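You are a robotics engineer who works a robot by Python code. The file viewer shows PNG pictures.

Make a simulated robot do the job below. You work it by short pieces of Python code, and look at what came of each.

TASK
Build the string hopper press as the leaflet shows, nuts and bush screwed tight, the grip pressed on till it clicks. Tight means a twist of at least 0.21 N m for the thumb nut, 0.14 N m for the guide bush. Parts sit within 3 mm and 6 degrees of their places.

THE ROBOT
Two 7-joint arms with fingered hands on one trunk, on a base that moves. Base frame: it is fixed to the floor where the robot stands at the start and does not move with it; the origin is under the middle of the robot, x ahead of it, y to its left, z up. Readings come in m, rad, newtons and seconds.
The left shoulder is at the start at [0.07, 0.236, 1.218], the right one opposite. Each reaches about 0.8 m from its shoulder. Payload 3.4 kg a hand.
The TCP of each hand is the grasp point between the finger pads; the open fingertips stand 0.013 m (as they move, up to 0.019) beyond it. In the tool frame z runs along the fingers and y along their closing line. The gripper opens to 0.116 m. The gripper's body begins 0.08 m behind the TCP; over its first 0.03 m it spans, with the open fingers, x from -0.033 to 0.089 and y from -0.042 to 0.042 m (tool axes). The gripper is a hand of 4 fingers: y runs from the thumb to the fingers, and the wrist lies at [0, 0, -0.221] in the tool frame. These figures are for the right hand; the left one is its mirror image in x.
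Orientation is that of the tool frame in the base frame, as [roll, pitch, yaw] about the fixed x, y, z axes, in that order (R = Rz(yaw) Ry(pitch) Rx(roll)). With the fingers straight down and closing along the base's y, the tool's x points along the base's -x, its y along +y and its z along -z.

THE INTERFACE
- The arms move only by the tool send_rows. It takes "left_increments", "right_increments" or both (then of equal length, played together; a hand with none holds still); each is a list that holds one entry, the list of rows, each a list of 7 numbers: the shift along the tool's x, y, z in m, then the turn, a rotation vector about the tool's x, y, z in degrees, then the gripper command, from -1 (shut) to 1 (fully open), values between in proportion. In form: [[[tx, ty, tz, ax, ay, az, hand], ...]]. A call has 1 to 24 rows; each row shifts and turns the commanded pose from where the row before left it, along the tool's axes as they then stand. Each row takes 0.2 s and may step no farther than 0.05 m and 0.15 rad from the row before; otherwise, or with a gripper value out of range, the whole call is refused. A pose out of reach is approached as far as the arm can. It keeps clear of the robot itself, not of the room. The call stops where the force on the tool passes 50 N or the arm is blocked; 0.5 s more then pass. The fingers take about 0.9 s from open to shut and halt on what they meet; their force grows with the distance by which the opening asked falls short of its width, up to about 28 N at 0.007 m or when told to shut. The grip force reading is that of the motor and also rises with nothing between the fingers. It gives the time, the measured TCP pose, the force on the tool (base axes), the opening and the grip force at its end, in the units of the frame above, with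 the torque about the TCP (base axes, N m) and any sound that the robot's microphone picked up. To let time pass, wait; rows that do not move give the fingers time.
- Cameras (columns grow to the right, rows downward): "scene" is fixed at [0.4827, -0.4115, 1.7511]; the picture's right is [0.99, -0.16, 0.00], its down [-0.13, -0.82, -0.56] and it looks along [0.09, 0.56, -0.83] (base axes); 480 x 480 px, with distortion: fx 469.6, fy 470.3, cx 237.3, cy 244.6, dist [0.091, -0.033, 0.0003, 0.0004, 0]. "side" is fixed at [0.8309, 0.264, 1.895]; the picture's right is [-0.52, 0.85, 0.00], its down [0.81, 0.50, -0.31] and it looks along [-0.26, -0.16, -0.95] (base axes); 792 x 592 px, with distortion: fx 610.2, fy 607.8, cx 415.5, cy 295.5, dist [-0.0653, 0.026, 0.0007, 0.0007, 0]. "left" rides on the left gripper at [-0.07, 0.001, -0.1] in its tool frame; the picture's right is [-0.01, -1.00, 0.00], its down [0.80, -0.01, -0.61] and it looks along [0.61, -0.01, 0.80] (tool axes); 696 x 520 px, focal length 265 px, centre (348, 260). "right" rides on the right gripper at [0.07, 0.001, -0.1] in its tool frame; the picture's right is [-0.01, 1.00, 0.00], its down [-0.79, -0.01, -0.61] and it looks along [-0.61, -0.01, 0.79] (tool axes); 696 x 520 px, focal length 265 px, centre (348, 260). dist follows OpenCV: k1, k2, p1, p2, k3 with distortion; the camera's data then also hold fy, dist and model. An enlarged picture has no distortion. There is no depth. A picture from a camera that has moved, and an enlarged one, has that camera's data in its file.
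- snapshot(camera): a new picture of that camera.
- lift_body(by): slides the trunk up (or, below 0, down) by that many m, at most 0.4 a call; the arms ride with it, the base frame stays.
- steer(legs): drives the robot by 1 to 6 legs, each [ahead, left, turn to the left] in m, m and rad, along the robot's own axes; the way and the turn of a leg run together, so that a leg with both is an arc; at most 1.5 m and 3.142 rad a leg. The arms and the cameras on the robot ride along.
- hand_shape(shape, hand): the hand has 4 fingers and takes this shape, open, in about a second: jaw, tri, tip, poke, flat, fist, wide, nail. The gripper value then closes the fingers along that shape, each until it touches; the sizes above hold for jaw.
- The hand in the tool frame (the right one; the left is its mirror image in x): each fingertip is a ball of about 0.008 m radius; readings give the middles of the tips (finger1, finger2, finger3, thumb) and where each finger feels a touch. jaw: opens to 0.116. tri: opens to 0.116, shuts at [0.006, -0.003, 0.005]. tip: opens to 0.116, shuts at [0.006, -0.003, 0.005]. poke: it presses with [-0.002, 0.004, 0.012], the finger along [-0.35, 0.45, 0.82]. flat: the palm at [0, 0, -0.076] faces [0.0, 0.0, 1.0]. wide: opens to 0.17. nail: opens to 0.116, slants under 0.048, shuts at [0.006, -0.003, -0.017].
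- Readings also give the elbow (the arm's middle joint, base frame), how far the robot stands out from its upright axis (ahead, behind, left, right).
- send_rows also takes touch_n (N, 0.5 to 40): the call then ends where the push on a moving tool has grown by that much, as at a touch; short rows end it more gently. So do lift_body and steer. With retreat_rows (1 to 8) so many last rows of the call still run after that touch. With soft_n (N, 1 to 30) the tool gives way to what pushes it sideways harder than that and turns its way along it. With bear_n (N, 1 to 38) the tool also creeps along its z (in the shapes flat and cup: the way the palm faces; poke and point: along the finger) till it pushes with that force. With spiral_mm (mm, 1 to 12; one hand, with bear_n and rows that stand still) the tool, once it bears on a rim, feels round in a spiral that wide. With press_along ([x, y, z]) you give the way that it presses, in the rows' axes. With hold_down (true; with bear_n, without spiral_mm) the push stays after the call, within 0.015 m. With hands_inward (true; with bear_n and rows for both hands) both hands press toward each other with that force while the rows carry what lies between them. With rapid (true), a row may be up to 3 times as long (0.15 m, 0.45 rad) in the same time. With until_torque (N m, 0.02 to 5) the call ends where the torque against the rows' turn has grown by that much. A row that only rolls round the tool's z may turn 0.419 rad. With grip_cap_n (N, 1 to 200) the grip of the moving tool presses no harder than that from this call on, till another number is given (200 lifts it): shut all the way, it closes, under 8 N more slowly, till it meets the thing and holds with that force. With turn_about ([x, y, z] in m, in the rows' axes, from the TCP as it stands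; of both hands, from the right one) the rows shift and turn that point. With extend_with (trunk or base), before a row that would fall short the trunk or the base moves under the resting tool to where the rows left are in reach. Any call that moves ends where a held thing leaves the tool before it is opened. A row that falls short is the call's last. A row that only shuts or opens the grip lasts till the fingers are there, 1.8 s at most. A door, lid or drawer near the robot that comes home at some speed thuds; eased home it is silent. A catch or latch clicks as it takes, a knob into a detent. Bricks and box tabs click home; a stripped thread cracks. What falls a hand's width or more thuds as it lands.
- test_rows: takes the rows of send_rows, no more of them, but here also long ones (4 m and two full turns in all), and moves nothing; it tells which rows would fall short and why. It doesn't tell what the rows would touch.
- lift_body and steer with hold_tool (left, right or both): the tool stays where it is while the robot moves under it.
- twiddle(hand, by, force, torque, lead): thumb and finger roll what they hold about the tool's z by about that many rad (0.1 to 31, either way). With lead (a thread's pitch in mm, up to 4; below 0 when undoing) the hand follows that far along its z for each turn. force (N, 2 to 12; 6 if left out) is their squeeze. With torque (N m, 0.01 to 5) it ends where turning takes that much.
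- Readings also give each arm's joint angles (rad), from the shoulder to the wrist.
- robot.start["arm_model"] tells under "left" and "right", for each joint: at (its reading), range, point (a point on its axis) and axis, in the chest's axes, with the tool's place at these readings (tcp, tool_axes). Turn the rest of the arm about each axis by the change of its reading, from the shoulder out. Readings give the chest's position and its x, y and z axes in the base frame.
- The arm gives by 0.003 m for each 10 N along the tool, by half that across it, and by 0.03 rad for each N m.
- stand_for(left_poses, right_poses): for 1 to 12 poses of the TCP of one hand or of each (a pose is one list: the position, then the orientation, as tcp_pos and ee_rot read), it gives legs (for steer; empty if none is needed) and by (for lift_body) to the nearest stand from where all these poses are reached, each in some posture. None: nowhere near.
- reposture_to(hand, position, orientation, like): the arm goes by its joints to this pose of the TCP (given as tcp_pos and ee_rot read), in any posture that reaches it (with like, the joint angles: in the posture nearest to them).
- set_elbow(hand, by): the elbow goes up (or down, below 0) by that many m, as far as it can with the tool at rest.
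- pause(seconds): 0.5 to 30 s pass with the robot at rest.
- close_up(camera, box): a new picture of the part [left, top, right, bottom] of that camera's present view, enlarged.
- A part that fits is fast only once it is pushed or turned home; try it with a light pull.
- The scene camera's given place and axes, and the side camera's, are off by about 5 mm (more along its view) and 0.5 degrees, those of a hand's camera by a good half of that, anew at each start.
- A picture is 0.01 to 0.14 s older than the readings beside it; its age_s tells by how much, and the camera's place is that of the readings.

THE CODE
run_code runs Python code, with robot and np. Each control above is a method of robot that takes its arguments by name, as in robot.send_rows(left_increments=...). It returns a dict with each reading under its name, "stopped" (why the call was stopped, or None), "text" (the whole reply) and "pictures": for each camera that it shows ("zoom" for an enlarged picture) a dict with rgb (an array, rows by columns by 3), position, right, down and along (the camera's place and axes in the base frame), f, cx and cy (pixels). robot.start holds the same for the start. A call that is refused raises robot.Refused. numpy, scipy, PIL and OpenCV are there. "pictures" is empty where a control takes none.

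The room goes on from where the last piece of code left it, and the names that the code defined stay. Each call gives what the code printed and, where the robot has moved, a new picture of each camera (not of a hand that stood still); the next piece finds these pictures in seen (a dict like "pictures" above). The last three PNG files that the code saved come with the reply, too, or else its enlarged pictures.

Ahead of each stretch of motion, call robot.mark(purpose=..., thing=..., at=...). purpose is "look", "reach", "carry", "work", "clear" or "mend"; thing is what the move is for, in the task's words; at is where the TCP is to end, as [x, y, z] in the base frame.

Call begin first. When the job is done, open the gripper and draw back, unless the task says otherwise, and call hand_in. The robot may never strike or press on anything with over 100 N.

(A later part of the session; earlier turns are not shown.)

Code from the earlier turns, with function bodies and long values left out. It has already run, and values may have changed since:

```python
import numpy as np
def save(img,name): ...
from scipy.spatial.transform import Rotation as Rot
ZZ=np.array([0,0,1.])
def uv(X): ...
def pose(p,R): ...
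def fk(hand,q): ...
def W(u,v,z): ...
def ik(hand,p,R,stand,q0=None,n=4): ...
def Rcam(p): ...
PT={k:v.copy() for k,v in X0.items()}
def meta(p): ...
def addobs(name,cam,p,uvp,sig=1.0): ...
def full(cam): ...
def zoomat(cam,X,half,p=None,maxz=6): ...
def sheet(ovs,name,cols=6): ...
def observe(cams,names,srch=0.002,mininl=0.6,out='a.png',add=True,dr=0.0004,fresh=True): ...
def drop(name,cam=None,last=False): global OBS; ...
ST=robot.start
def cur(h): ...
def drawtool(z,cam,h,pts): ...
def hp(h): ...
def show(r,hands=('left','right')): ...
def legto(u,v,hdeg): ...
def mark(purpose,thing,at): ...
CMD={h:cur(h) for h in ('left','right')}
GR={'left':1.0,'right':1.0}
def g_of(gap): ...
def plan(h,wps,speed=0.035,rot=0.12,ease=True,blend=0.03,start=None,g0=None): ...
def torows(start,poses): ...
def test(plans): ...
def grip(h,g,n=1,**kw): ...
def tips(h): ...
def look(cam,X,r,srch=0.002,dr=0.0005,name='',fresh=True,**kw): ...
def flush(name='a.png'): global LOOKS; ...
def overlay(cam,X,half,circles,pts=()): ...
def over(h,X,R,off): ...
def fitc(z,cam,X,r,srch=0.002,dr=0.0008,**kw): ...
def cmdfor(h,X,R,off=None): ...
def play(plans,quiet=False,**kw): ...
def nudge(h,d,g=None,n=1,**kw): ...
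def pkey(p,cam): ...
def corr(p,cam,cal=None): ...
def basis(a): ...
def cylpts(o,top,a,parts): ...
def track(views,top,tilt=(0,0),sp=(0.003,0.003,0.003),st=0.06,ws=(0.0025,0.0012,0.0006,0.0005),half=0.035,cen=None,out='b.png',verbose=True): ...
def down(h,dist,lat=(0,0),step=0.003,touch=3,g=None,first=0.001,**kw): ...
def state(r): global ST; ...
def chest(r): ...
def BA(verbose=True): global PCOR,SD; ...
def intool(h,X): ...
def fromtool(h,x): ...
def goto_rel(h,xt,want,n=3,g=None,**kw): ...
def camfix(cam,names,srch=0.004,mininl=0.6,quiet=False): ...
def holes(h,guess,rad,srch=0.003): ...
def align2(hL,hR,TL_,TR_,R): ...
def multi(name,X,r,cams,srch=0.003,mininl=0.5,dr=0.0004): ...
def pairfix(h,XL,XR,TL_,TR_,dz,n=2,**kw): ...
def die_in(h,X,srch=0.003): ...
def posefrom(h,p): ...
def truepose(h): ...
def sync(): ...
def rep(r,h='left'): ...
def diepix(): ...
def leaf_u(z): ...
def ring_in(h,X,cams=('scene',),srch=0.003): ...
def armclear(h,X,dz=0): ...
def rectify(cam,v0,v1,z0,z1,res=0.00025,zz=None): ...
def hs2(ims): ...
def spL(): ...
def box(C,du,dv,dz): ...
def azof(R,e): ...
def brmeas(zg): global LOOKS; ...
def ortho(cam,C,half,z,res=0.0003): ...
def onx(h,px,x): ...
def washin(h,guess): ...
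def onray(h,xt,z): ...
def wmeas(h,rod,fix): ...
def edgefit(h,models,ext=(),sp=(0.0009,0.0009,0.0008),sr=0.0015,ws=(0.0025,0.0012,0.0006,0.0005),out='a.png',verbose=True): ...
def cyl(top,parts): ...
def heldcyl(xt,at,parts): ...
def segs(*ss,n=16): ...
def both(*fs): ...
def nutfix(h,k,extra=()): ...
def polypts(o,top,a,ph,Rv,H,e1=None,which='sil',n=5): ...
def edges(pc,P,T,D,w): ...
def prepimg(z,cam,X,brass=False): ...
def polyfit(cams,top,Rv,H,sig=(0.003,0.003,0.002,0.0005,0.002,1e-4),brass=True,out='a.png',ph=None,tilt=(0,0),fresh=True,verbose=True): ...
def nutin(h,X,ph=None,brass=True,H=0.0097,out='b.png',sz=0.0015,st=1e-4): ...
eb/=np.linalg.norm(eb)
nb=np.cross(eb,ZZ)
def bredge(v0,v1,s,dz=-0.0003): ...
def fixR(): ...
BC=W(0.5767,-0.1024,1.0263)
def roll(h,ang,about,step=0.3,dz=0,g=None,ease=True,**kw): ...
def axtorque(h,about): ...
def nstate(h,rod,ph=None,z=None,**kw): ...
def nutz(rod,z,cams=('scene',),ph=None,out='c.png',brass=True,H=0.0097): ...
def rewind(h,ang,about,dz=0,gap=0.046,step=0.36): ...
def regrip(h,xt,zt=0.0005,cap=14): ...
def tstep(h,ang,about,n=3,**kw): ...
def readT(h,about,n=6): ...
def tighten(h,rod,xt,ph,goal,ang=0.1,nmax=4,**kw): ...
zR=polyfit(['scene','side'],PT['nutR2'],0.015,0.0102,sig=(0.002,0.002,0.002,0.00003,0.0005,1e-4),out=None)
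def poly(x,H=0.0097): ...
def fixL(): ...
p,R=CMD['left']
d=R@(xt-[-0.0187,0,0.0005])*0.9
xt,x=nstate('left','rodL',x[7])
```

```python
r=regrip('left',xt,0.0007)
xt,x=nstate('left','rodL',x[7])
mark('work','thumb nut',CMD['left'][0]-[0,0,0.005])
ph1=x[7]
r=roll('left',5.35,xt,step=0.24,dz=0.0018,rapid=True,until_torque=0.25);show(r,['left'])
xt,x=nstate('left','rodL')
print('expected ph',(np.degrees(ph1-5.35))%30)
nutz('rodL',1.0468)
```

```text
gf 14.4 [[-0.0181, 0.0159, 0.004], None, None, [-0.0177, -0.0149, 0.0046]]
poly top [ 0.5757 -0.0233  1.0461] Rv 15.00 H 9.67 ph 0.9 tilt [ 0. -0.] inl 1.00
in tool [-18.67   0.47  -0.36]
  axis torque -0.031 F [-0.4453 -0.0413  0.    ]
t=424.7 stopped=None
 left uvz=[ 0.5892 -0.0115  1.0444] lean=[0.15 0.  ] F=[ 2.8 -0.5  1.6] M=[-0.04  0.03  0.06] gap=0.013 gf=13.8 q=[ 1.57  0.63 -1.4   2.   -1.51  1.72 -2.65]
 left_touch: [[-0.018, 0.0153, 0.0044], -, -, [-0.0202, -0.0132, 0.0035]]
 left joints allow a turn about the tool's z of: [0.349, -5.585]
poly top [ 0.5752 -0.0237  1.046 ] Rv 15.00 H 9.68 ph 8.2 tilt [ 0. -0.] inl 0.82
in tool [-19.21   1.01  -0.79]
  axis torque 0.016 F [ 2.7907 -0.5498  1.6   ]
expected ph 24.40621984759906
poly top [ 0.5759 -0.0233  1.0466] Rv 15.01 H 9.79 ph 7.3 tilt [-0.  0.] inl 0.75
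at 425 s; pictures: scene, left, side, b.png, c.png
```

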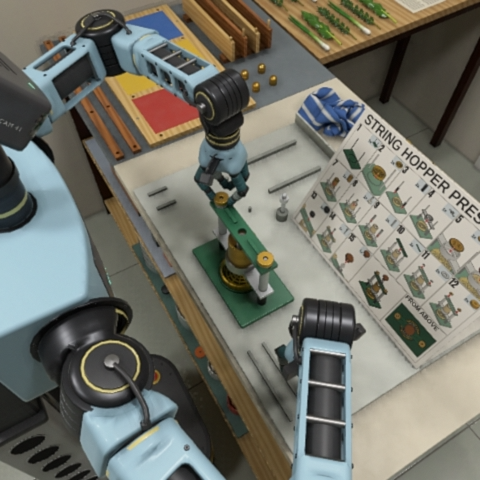

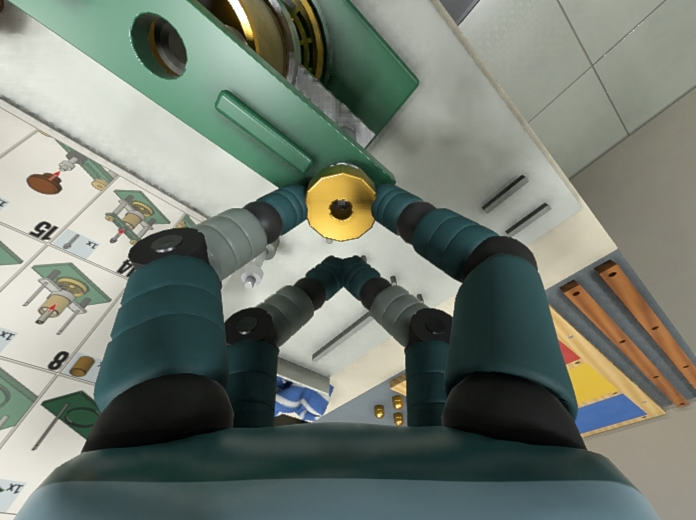

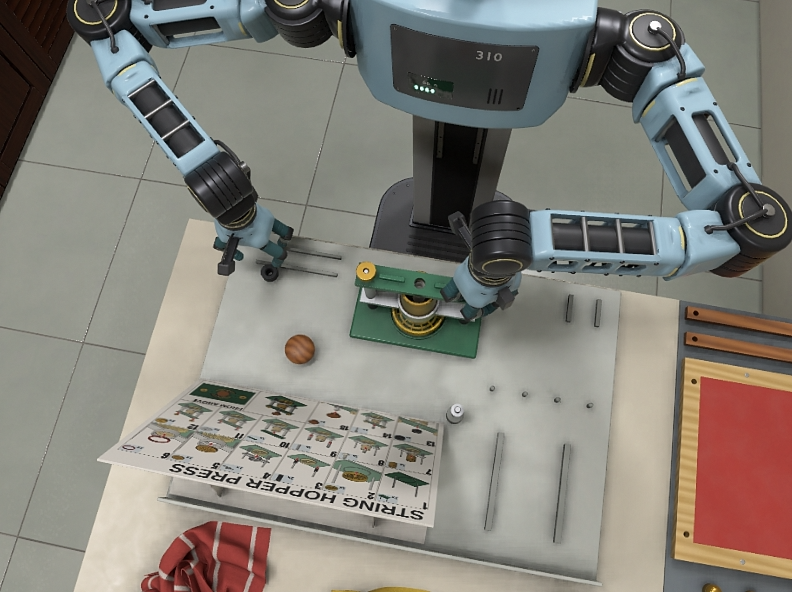

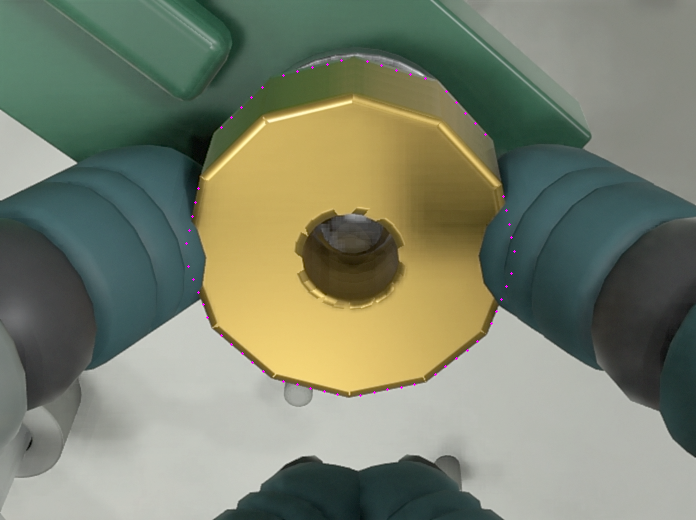

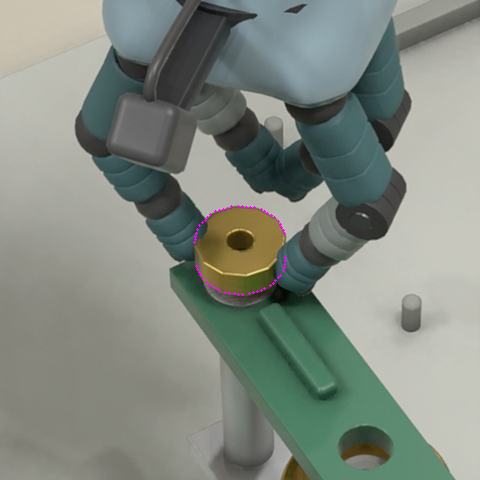

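```python
for zt,up in((0.001,0.0025),(0.0015,0.0015)):
    r=rewind('left',5.35,xt,dz=-up)
    xt,x=nstate('left','rodL',x[7])
    r=regrip('left',xt,zt)
    xt,x=nstate('left','rodL',x[7]);ph1=x[7]
    if abs(xt[0]+0.0187)>0.0028: print('off centre');break
    r=roll('left',5.35,xt,step=0.24,dz=0.001,rapid=True,until_torque=0.22);show(r,['left'])
    xt,x=nstate('left','rodL')
    print('expected ph',(np.degrees(ph1-5.35))%30)
    nutz('rodL',1.045)
    if r['stopped']: break
```

```text
t=429.5 stopped=None
 left uvz=[ 0.5926 -0.027   1.0443] lean=[0.05 0.2 ] F=[ 0.1 -0.   0.7] M=[-0.03  0.02  0.  ] gap=0.0467 gf=0.1 q=[ 1.72  0.57 -1.56  1.95 -1.42  1.61  2.72]
 left joints allow a turn about the tool's z of: [5.585, -0.349]
poly top [ 0.5745 -0.0224  1.0461] Rv 15.00 H 9.71 ph 8.2 tilt [-0. -0.] inl 0.97
in tool [-18.     0.66  -1.  ]
  axis torque -0.000 F [ 0.0932 -0.0363  0.7   ]
gf 13.9 [[-0.0197, 0.0134, 0.0041], None, None, [-0.018, -0.0138, 0.0035]]
poly top [ 0.5743 -0.0224  1.0447] Rv 15.00 H 9.72 ph 8.5 tilt [-0. -0.] inl 0.80
in tool [-19.06   0.2    1.36]
  axis torque -0.029 F [0.5129 0.7661 0.5   ]
t=437.5 stopped=None
 left uvz=[ 0.5901 -0.0108  1.0463] lean=[-0.03  0.31] F=[-0.  -1.9 -0.2] M=[ 0.02 -0.05  0.02] gap=0.0156 gf=14.0 q=[ 1.55  0.62 -1.4   2.   -1.52  1.73 -2.64]
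 left_touch: [[-0.0187, 0.0145, 0.004], -, -, [-0.0177, -0.012, 0.0043]]
 left joints allow a turn about the tool's z of: [0.349, -5.585]
poly top [ 0.5749 -0.0237  1.0443] Rv 15.00 H 9.63 ph 3.3 tilt [-0.  0.] inl 0.78
in tool [-19.72   0.46   2.39]
  axis torque -0.009 F [-0.0006 -1.9313 -0.2   ]
expected ph 1.9371464623440602
poly top [ 0.576  -0.0233  1.0455] Rv 15.00 H 9.75 ph 2.9 tilt [-0. -0.] inl 0.77
t=442.3 stopped=None
 left uvz=[ 0.5943 -0.0269  1.0496] lean=[0.2 0.1] F=[-0.6  0.3 -0.6] M=[-0.01  0.    0.01] gap=0.0462 gf=0.1 q=[ 1.73  0.57 -1.57  1.94 -1.42  1.61  2.72]
 left joints allow a turn about the tool's z of: [5.585, -0.349]
poly top [ 0.5762 -0.0228  1.0449] Rv 15.00 H 9.67 ph 3.5 tilt [ 0. -0.] inl 0.95
in tool [-19.71   0.17   5.82]
  axis torque 0.014 F [-0.616   0.3471 -0.6   ]
gf 12.2 [[-0.0199, 0.0136, 0.0045], None, None, [-0.0174, -0.014, 0.0045]]
poly top [ 0.5755 -0.0228  1.0454] Rv 15.00 H 9.68 ph 3.8 tilt [ 0. -0.] inl 0.82
in tool [-18.59   0.05   1.92]
  axis torque -0.010 F [-0.1188  0.7974  1.7   ]
t=450.6 stopped=None
 left uvz=[ 0.5885 -0.0118  1.0453] lean=[0.13 0.3 ] F=[-0.1  0.8 -1.5] M=[ 0.05 -0.12  0.04] gap=0.0135 gf=14.4 q=[ 1.57  0.62 -1.4   2.   -1.51  1.73 -2.63]
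 left_touch: [[-0.0186, 0.0141, 0.0037], -, -, [-0.0175, -0.0143, 0.004]]
 left joints allow a turn about the tool's z of: [0.349, -5.585]
poly top [ 0.5749 -0.0237  1.0439] Rv 15.00 H 9.68 ph 24.2 tilt [0. 0.] inl 0.73
in tool [-18.81   0.45   2.52]
  axis torque 0.053 F [-0.1188  0.7974 -1.5   ]
expected ph 27.311738404728715
poly top [ 0.5759 -0.0233  1.0445] Rv 15.00 H 9.76 ph 23.0 tilt [-0. -0.] inl 0.73
at 451 s; pictures: scene, side, b.png, c.png
```

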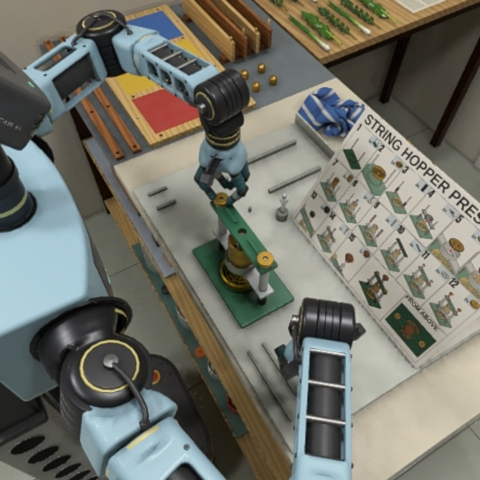

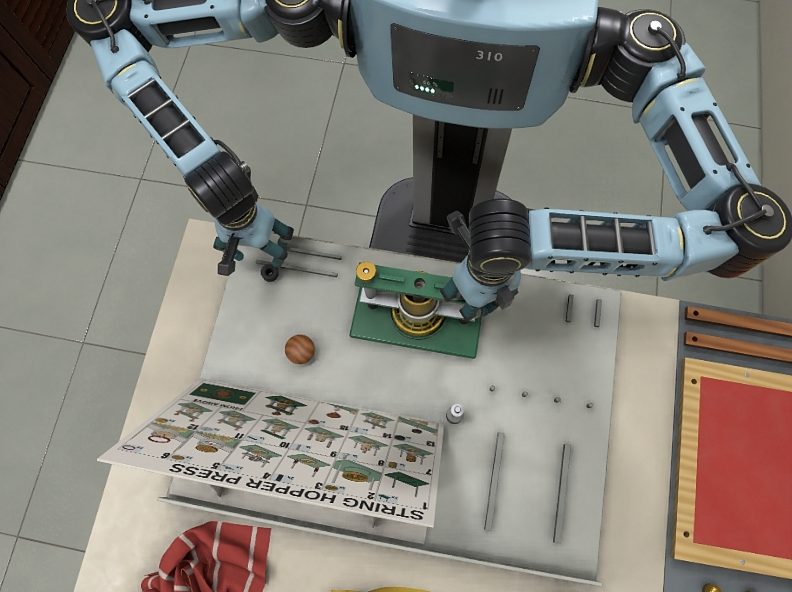

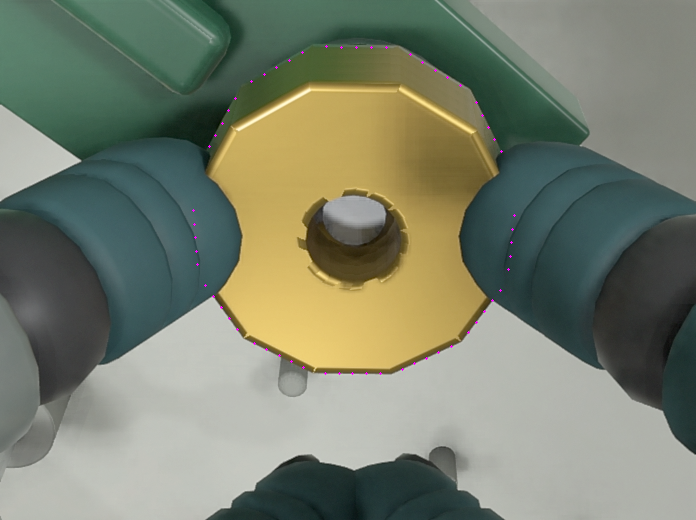

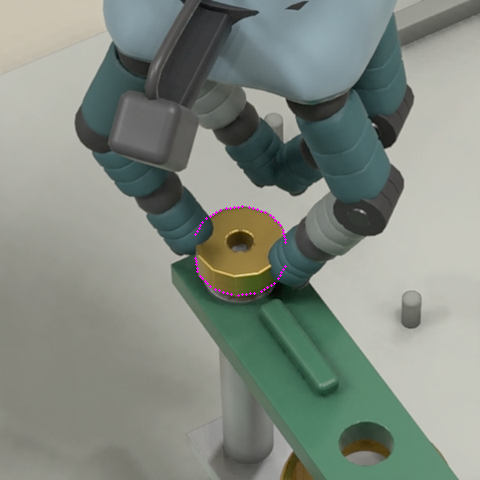

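```python
r=rewind('left',5.35,xt,dz=-0.0005)
xt,x=nstate('left','rodL',x[7])
r=regrip('left',xt,0.0016)
xt,x=nstate('left','rodL',x[7]);ph1=x[7]
assert abs(xt[0]+0.0187)<0.0028
r=roll('left',5.35,xt,step=0.24,dz=0.0008,rapid=True,until_torque=0.2);show(r,['left'])
xt,x=nstate('left','rodL')
print('expected ph',(np.degrees(ph1-5.35))%30)
nutz('rodL',1.0435)
if not r['stopped']:
    r=rewind('left',5.35,xt,dz=-0.0005)
    xt,x=nstate('left','rodL',x[7])
    r=regrip('left',xt,0.002,cap=17)
    xt,x=nstate('left','rodL',x[7]);ph1=x[7]
```

```text
t=455.4 stopped=None
 left uvz=[ 0.5924 -0.0277  1.0485] lean=[0.07 0.31] F=[-0.1 -0.4  0.1] M=[-0.02  0.01  0.  ] gap=0.0444 gf=0.0 q=[ 1.75  0.57 -1.58  1.95 -1.4   1.6   2.72]
 left joints allow a turn about the tool's z of: [5.585, -0.349]
poly top [ 0.5755 -0.0242  1.0434] Rv 15.00 H 9.66 ph 24.3 tilt [ 0. -0.] inl 0.97
in tool [-17.66  -0.22   4.76]
  axis torque -0.007 F [-0.0519 -0.409   0.1   ]
gf 13.9 [[-0.0194, 0.0155, 0.0049], None, None, [-0.0185, -0.0136, 0.0039]]
poly top [ 0.5751 -0.0237  1.0441] Rv 15.00 H 9.70 ph 21.6 tilt [0. 0.] inl 0.80
in tool [-18.25   0.35   2.05]
  axis torque 0.016 F [-0.7505  0.8287  0.9   ]
t=460.5 stopped=stopped in row 9 (left hand): the torque grew by the amount asked; the commanded pose is now the measured one
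 left uvz=[ 0.5733 -0.0414  1.0451] lean=[0.27 0.02] F=[-2.8  2.1  2.5] M=[-0.04 -0.    0.02] gap=0.0153 gf=14.2 q=[ 1.68  0.54 -1.52  1.99 -1.44  1.63  1.31]
 left_touch: [[-0.0191, 0.0149, 0.0029], -, -, [-0.0185, -0.0135, 0.0031]]
 left joints allow a turn about the tool's z of: [4.189, -1.745]
 stopped in row 9 (left hand): the torque grew by the amount asked; the commanded pose is now the measured one
poly top [ 0.5761 -0.0225  1.0443] Rv 15.00 H 9.70 ph 14.5 tilt [-0. -0.] inl 0.77
in tool [-19.48   1.33   1.41]
  axis torque -0.039 F [-2.8419  2.072   2.5   ]
expected ph 15.087805831950106
poly top [ 0.5761 -0.0234  1.044 ] Rv 15.00 H 11.45 ph 16.1 tilt [-0.  0.] inl 0.37
at 460 s; pictures: scene, left, side, b.png, c.png
```

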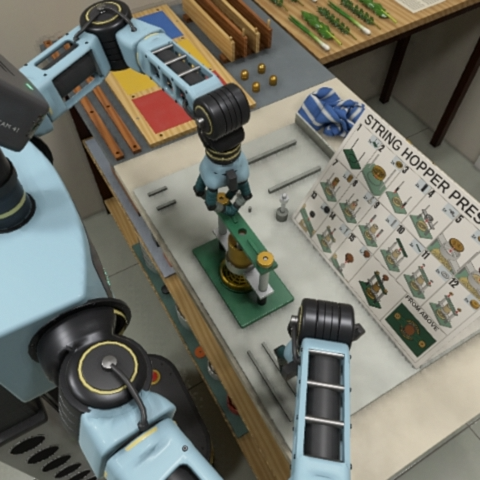

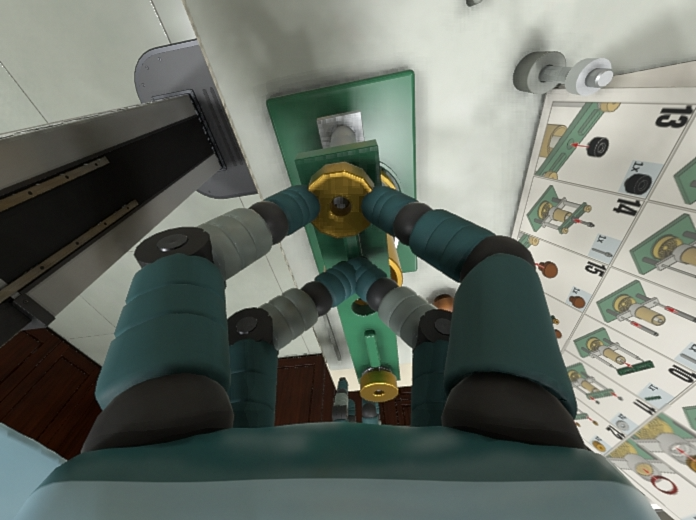

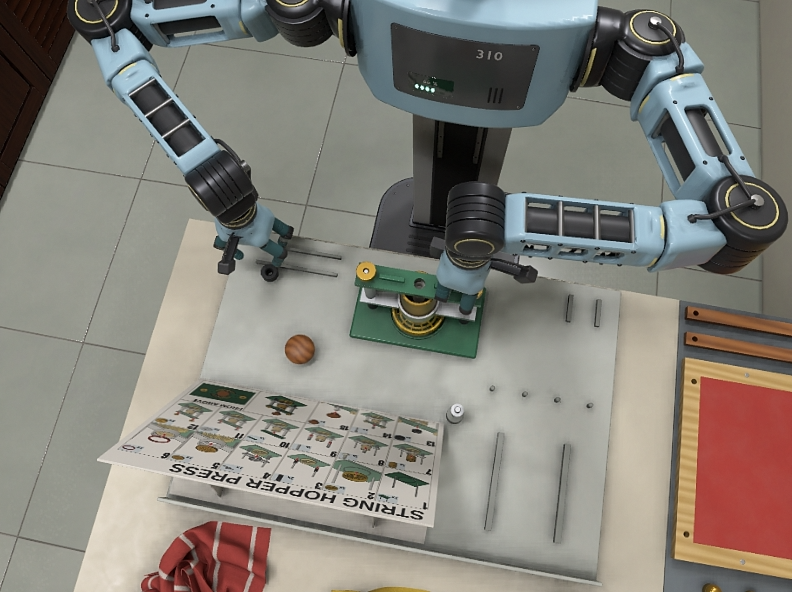

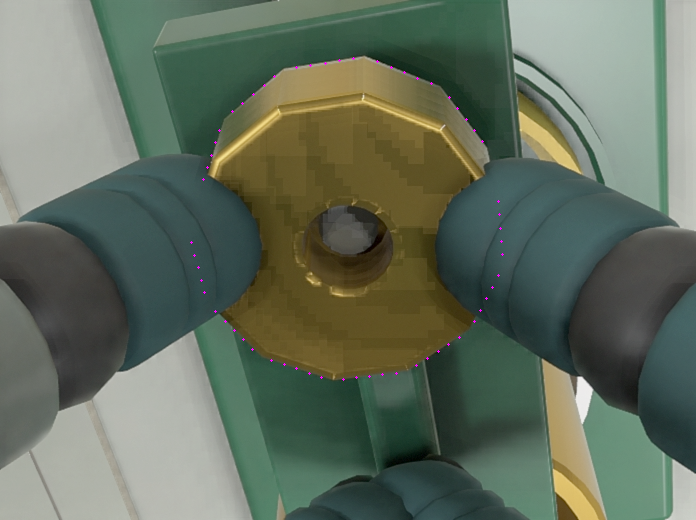

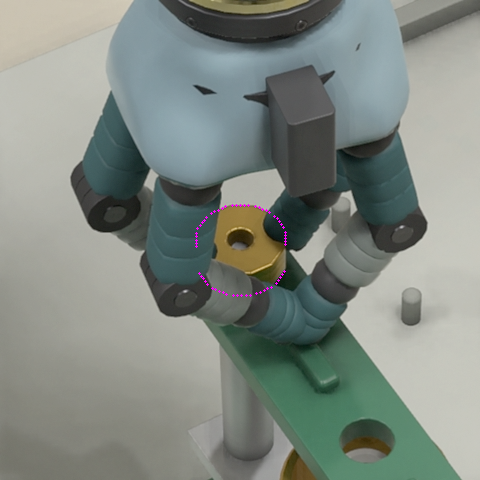

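```python
azof_=lambda h:np.degrees(np.arctan2(*uv(CMD[h][1][:,0]*(1 if h=='right' else -1))[1::-1]))
print(azof_('left'),ST['left_fingertips'])
ph1=x[7];R0=CMD['left'][1]
r=roll('left',3.95,xt,step=0.18,dz=0.0002,rapid=True,until_torque=0.25);show(r,['left'])
xt,x=nstate('left','rodL')
print('az',azof_('left'),'expected ph',(np.degrees(ph1-3.95))%30)
nutz('rodL',1.0435)
```

```text
81.13105380346826 [[-0.0193, 0.0172, 0.0028], [0.019, -0.0018, -0.0005], [0.0191, -0.0072, 0.0041], [-0.0194, -0.0146, 0.0024]]
t=465.6 stopped=None
 left uvz=[ 0.5909 -0.0105  1.0454] lean=[0.45 0.36] F=[-2.2 -2.6  0.9] M=[0.01 0.03 0.02] gap=0.0137 gf=13.4 q=[ 1.58  0.62 -1.4   1.99 -1.5   1.73 -2.72]
 left_touch: [[-0.0188, 0.0143, 0.004], -, -, [-0.019, -0.0128, 0.0027]]
 left joints allow a turn about the tool's z of: [0.175, -5.76]
poly top [ 0.5754 -0.0235  1.0414] Rv 15.00 H 9.69 ph 1.9 tilt [-0. -0.] inl 0.67
in tool [-20.06   0.83   2.78]
  axis torque 0.005 F [-2.1859 -2.583   0.9   ]
az -145.06758604830324 expected ph 28.229005218050077
poly top [ 0.576  -0.0233  1.0432] Rv 15.00 H 9.79 ph 1.3 tilt [-0. -0.] inl 0.62
at 466 s; pictures: scene, left, side, b.png, c.png
```

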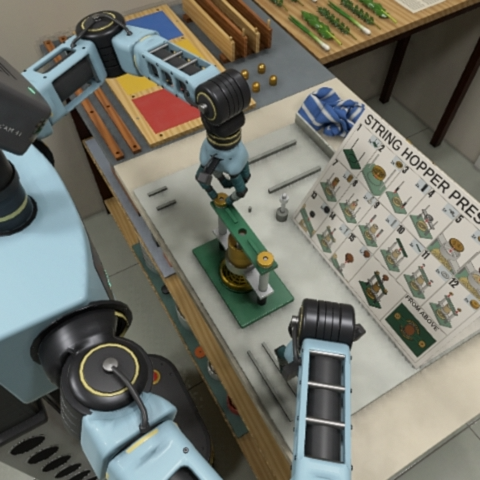

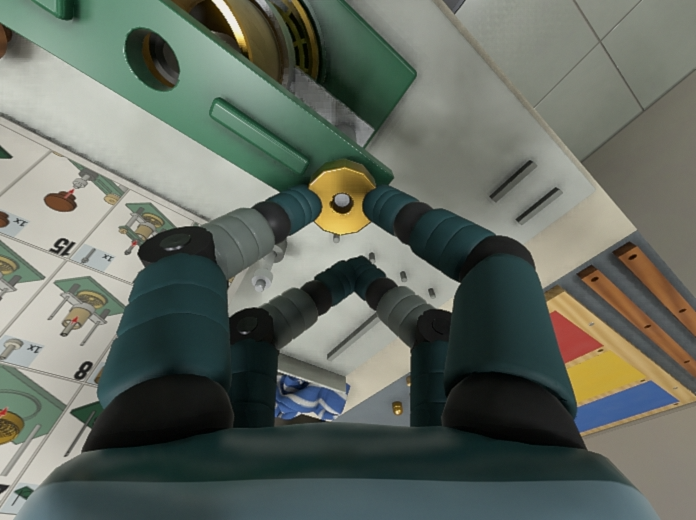

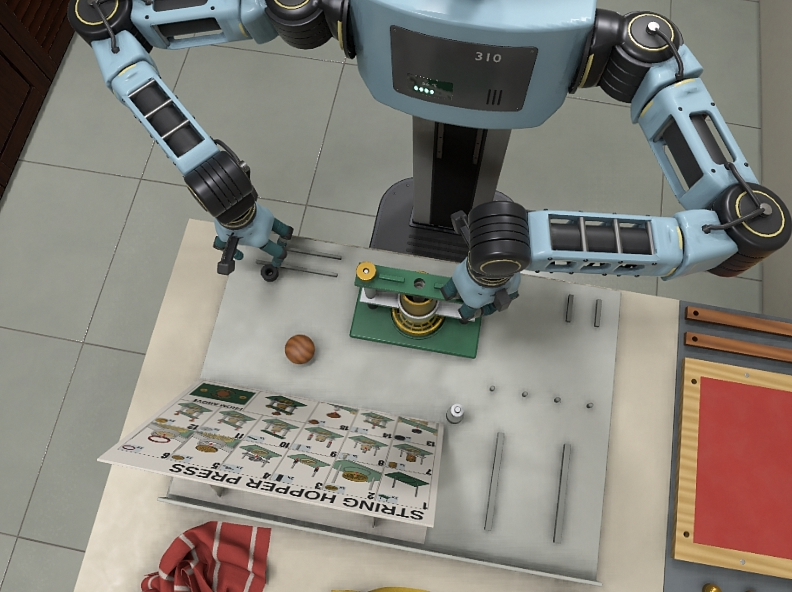

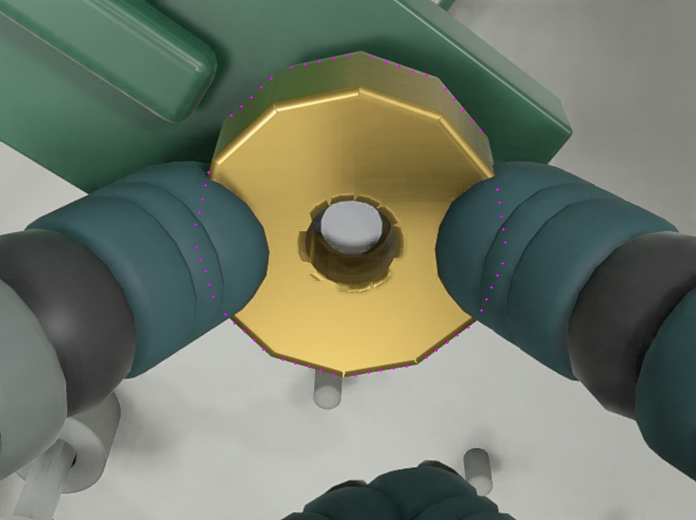

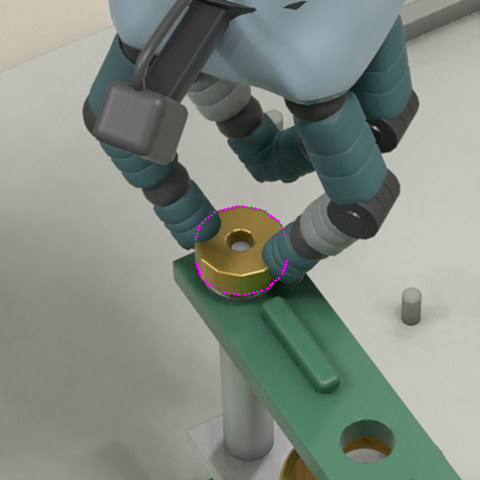

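```python
r=rewind('left',2.0,xt,dz=0.0)
xt,x=nstate('left','rodL',x[7])
r=regrip('left',xt,-0.0008,cap=15)
xt,x=nstate('left','rodL',x[7]);ph1=x[7];R0=CMD['left'][1];print(azof_('left'))
assert abs(xt[0]+0.0187)<0.0028
r=roll('left',2.02,xt,step=0.085,dz=0.0003,until_torque=0.17,ease=False);show(r,['left'])
xt,x=nstate('left','rodL')
a=np.degrees(Rot.from_matrix(R0.T@CMD['left'][1]).as_rotvec()[2]);print('hand turned',a,'expected ph',(np.degrees(ph1)-a)%30)
nutz('rodL',1.043)
```

```text
t=469.0 stopped=None
 left uvz=[ 0.557  -0.0125  1.0438] lean=[0.15 0.15] F=[ 0.  -0.2 -0.4] M=[0.   0.01 0.03] gap=0.0471 gf=0.0 q=[ 1.62  0.65 -1.44  2.11 -1.46  1.7  -0.62]
 left joints allow a turn about the tool's z of: [2.269, -3.665]
poly top [ 0.5764 -0.0231  1.0431] Rv 15.00 H 9.70 ph 1.8 tilt [-0. -0.] inl 1.00
in tool [-21.47  -1.24   2.17]
  axis torque 0.034 F [ 0.0206 -0.2227 -0.4   ]
gf 7.0 [[-0.0178, 0.0154, 0.004], None, None, [-0.0182, -0.0135, 0.0039]]
poly top [ 0.5749 -0.0232  1.0428] Rv 15.00 H 9.71 ph 1.9 tilt [0. 0.] inl 0.95
in tool [-18.05   1.45  -1.42]
  axis torque -0.064 F [ 0.419  -1.1289 -0.8   ]
-30.39784097960524
t=477.1 stopped=None
 left uvz=[ 0.5902 -0.0107  1.042 ] lean=[0.25 0.35] F=[1.4 0.8 0.2] M=[-0.03 -0.04  0.04] gap=0.016 gf=9.2 q=[ 1.55  0.62 -1.39  1.99 -1.53  1.73 -2.73]
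 left_touch: [[-0.0177, 0.0151, 0.0037], -, -, [-0.0193, -0.013, 0.0044]]
 left joints allow a turn about the tool's z of: [0.175, -5.76]
poly top [ 0.5749 -0.0235  1.0416] Rv 15.00 H 9.70 ph 20.0 tilt [-0. -0.] inl 0.82
in tool [-19.07   1.14   0.1 ]
  axis torque 0.036 F [1.3672 0.7555 0.2   ]
hand turned 115.65223157993822 expected ph 6.285273700614596
poly top [ 0.576  -0.0233  1.043 ] Rv 15.00 H 10.25 ph 19.8 tilt [-0. -0.] inl 0.70
at 477 s; pictures: scene, left, side, b.png, c.png
```

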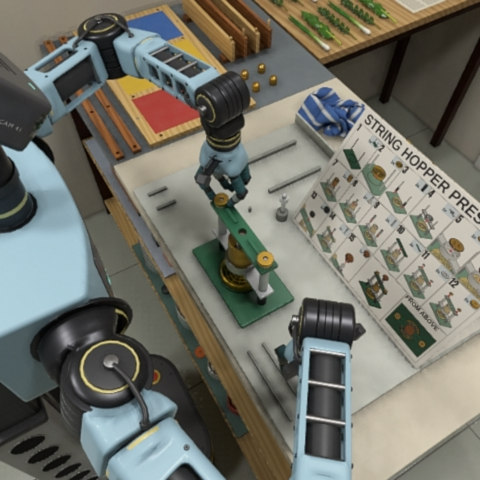

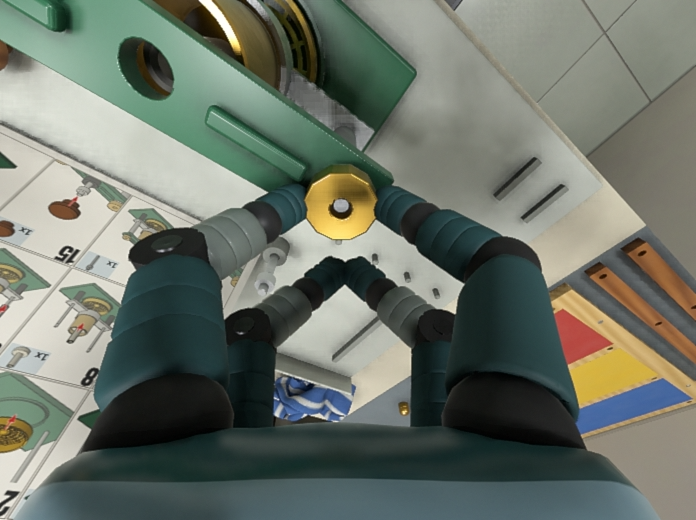

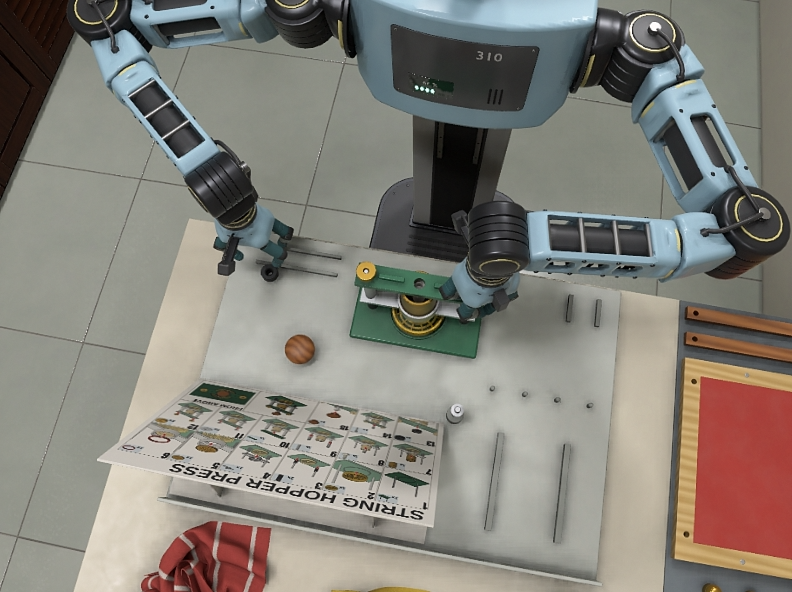

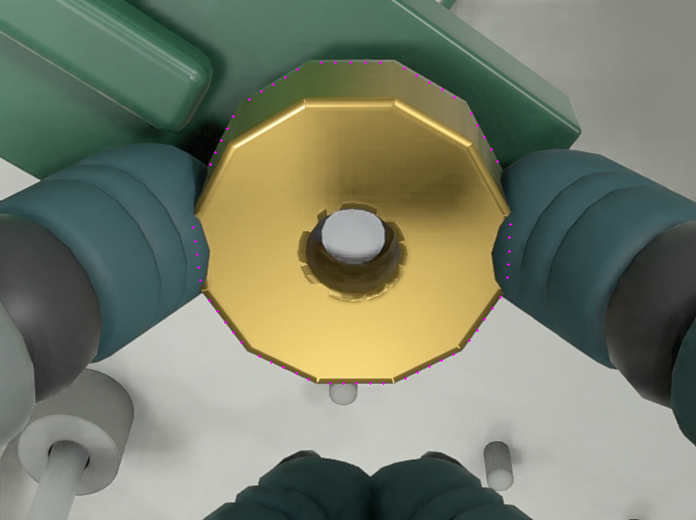

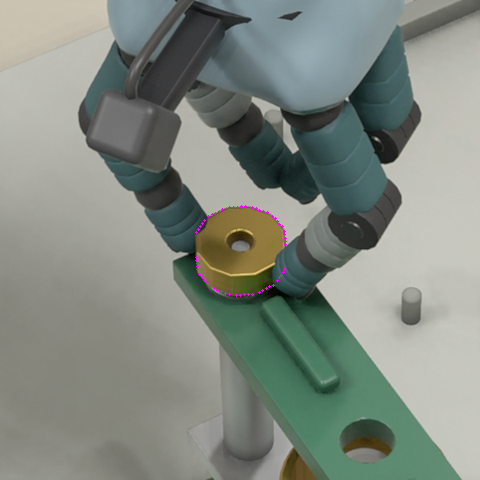

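```python
import inspect
mark('work','thumb nut',CMD['left'][0])
r=rewind('left',2.0,xt)
print(azof_('left'))
xt,x=nstate('left','rodL',x[7])
```

```text
t=480.0 stopped=None
 left uvz=[ 0.5576 -0.0161  1.0402] lean=[ 0.34 -0.1 ] F=[-0.3  1.   0.5] M=[ 0.03 -0.    0.  ] gap=0.0454 gf=0.2 q=[ 1.61  0.65 -1.44  2.11 -1.47  1.69 -0.64]
 left joints allow a turn about the tool's z of: [2.269, -3.665]
-31.309765502780227
poly top [ 0.5761 -0.0236  1.043 ] Rv 15.00 H 9.72 ph 20.1 tilt [0. 0.] inl 1.00
in tool [-19.37   1.69  -0.41]
  axis torque -0.014 F [-0.2689  0.9632  0.5   ]
at 480 s; pictures: scene, left, side, b.png
```

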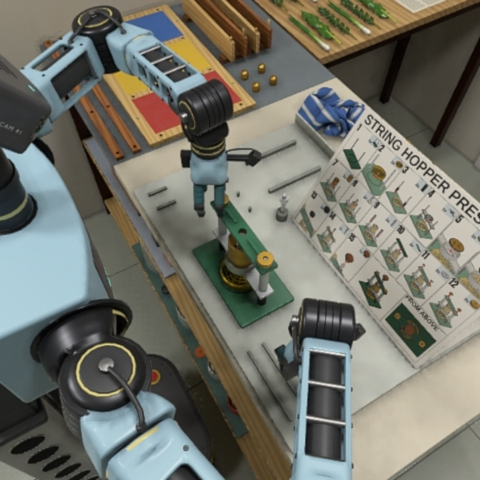

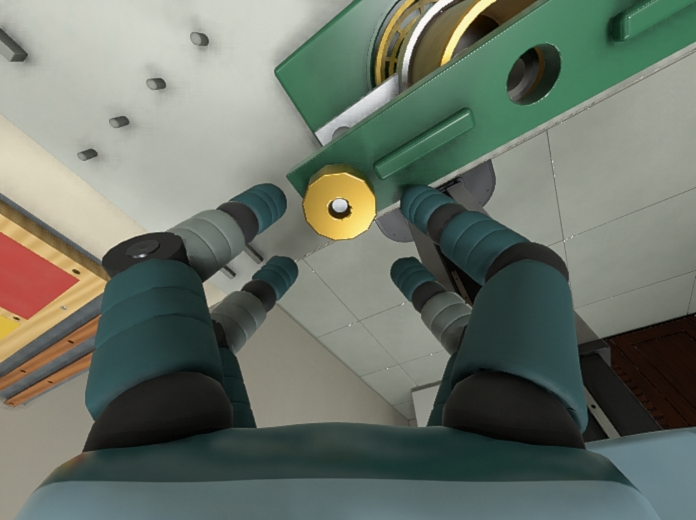

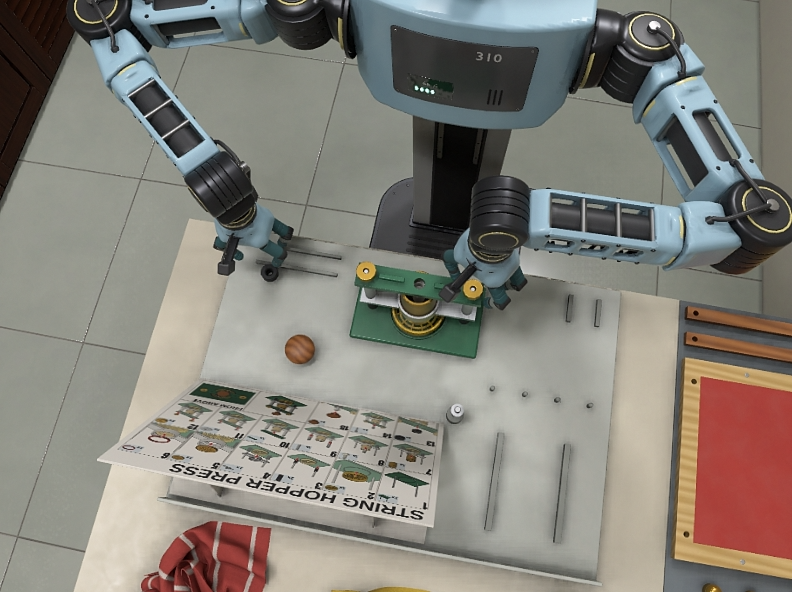

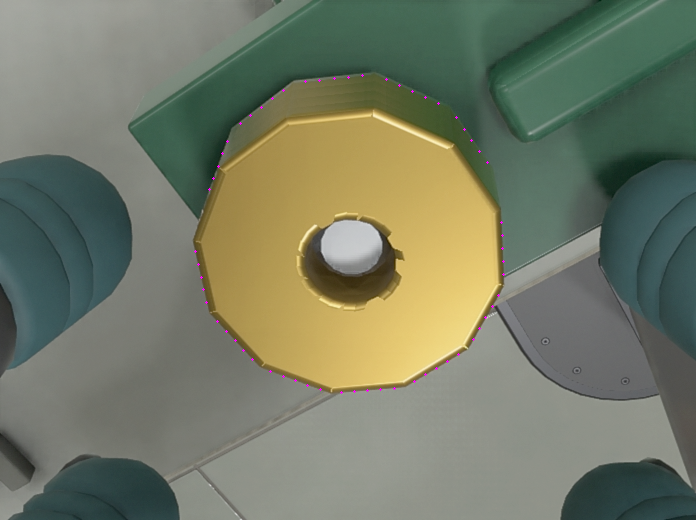

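```python
r=regrip('left',xt,-0.0008,cap=17)
xt,x=nstate('left','rodL',x[7])
show(ST,['left'])
```

```text
gf 16.6 [[-0.0206, 0.0138, 0.0048], None, None, [-0.0166, -0.0134, 0.0034]]
poly top [ 0.5751 -0.0233  1.043 ] Rv 15.00 H 9.73 ph 18.6 tilt [0. 0.] inl 0.82
in tool [-18.41  -0.29  -0.14]
  axis torque 0.020 F [-0.6892 -1.7706  0.6   ]
t=482.4 stopped=None
 left uvz=[ 0.5611 -0.0145  1.0412] lean=[0.15 0.02] F=[-0.7 -1.8  0.6] M=[ 0.04 -0.03  0.02] gap=0.016 gf=16.6 q=[ 1.61  0.65 -1.44  2.1  -1.47  1.69 -0.65]
 left_mean force: [0.08, -0.01, 0.18]
 left_touch: [[-0.0206, 0.0138, 0.0048], -, -, [-0.0166, -0.0134, 0.0034]]
 right_mean force: [0.14, -0.07, -0.09]
 left joints allow a turn about the tool's z of: [2.269, -3.665]
at 482 s; pictures: scene, left, side, b.png
```

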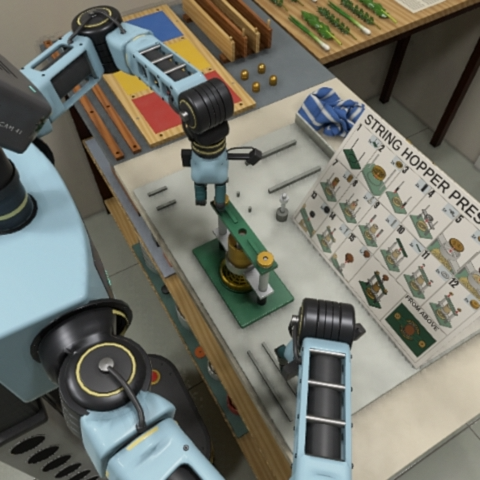

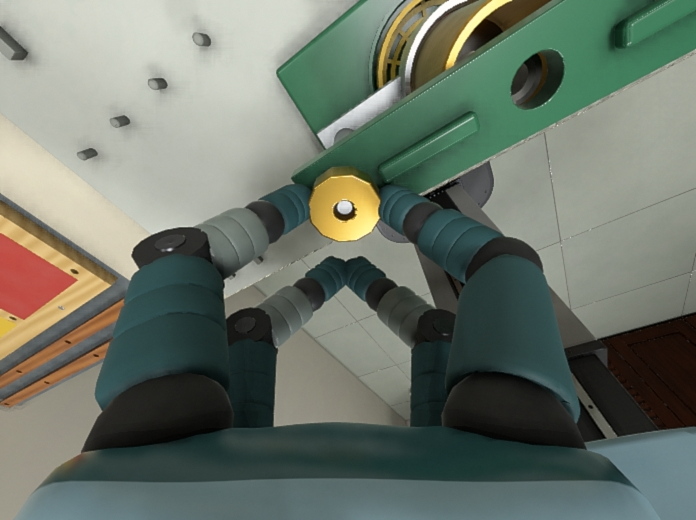

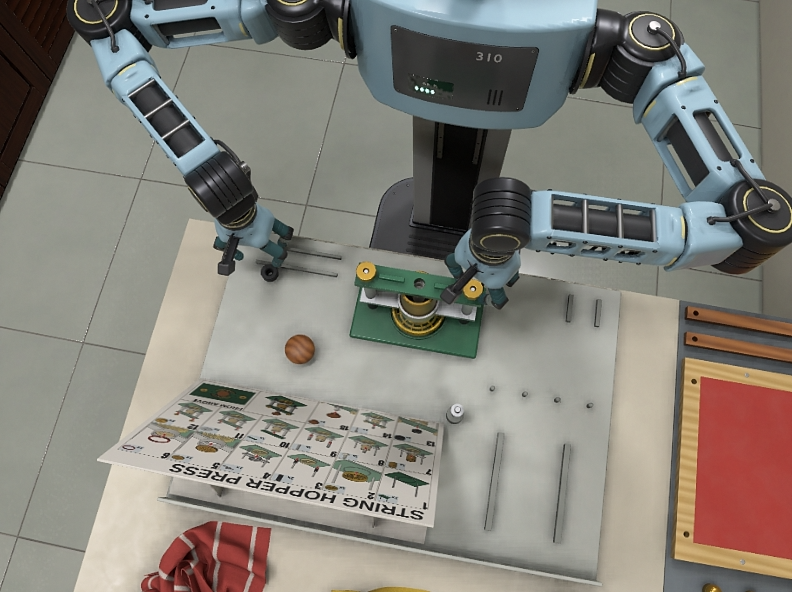

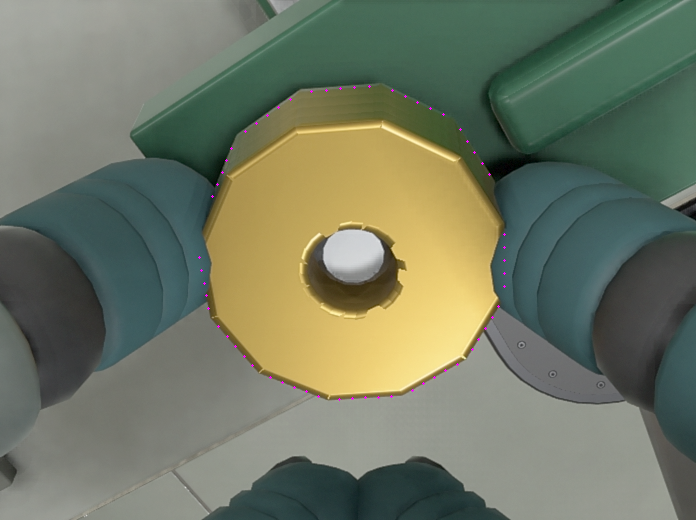

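```python
r=roll('left',2.02,xt,step=0.085,dz=0.0003,until_torque=0.17,ease=False)
show(r,['left']);print(azof_('left'),r['stopped'],r.get('sound'))
xt,x=nstate('left','rodL')
```

```text
t=487.6 stopped=None
 left uvz=[ 0.5908 -0.0146  1.0416] lean=[0.27 0.22] F=[ 0.9  0.1 -1.1] M=[ 0.02 -0.04  0.  ] gap=0.0154 gf=16.7 q=[ 1.57  0.61 -1.4   1.98 -1.51  1.73 -2.75]
 left_touch: [[-0.0188, 0.013, 0.003], -, -, [-0.0179, -0.0146, 0.0032]]
 left joints allow a turn about the tool's z of: [0.175, -5.76]
-146.951847810131 None None
poly top [ 0.5751 -0.0222  1.0417] Rv 15.00 H 9.70 ph 17.2 tilt [ 0. -0.] inl 0.70
in tool [-18.88  -0.85  -0.6 ]
  axis torque -0.007 F [ 0.8906  0.0826 -1.1   ]
at 488 s; pictures: scene, left, side, b.png
```

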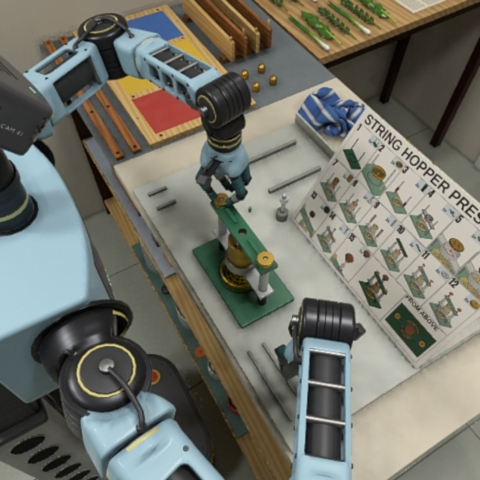

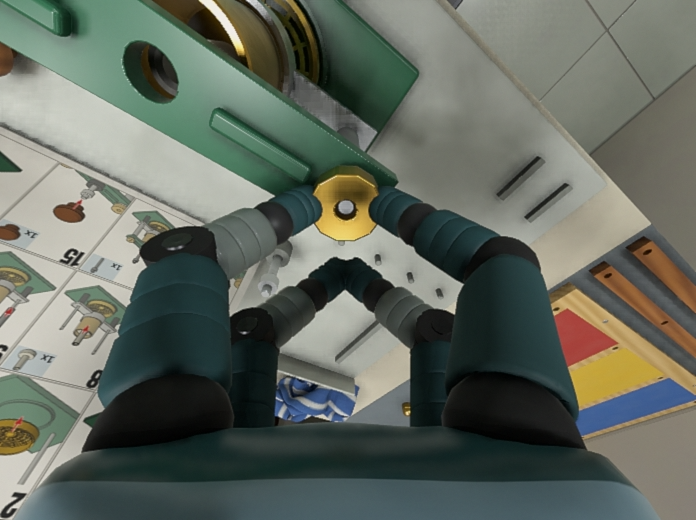

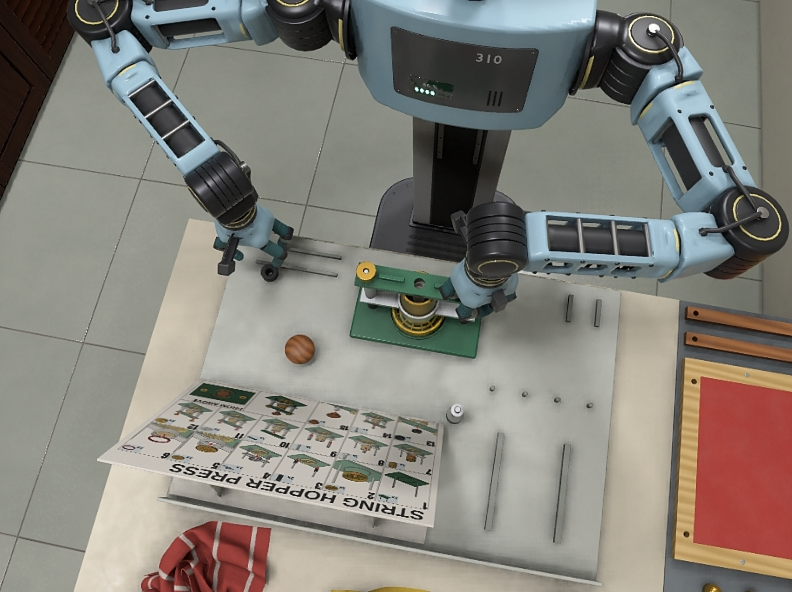

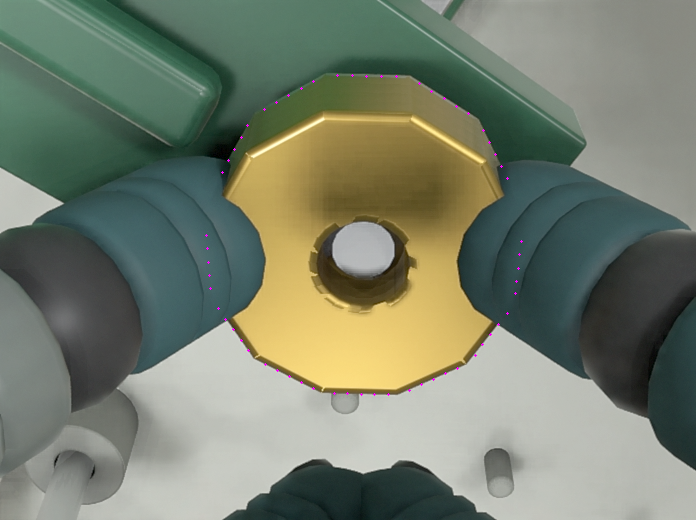

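```python
X=np.r_[PT['rodL'][:2],1.036]
full('scene');full('side')
a=zoomat('scene',X,0.035);b=zoomat('scene',np.r_[PT['rodR'][:2],1.036],0.035)
save(hs2([a['rgb'],b['rgb']]),'a.png')
print(nutz('rodL',1.0425), nutz('rodR',1.043,out='b.png'))
```

```text
poly top [ 0.576  -0.0233  1.0425] Rv 15.00 H 10.19 ph 16.2 tilt [ 0. -0.] inl 0.62
poly top [ 0.5768 -0.1832  1.0429] Rv 15.01 H 10.48 ph 10.8 tilt [ 0. -0.] inl 0.98
1.0425322075113383 1.042883855474988
at 488 s; pictures: a.png, c.png, b.png
```

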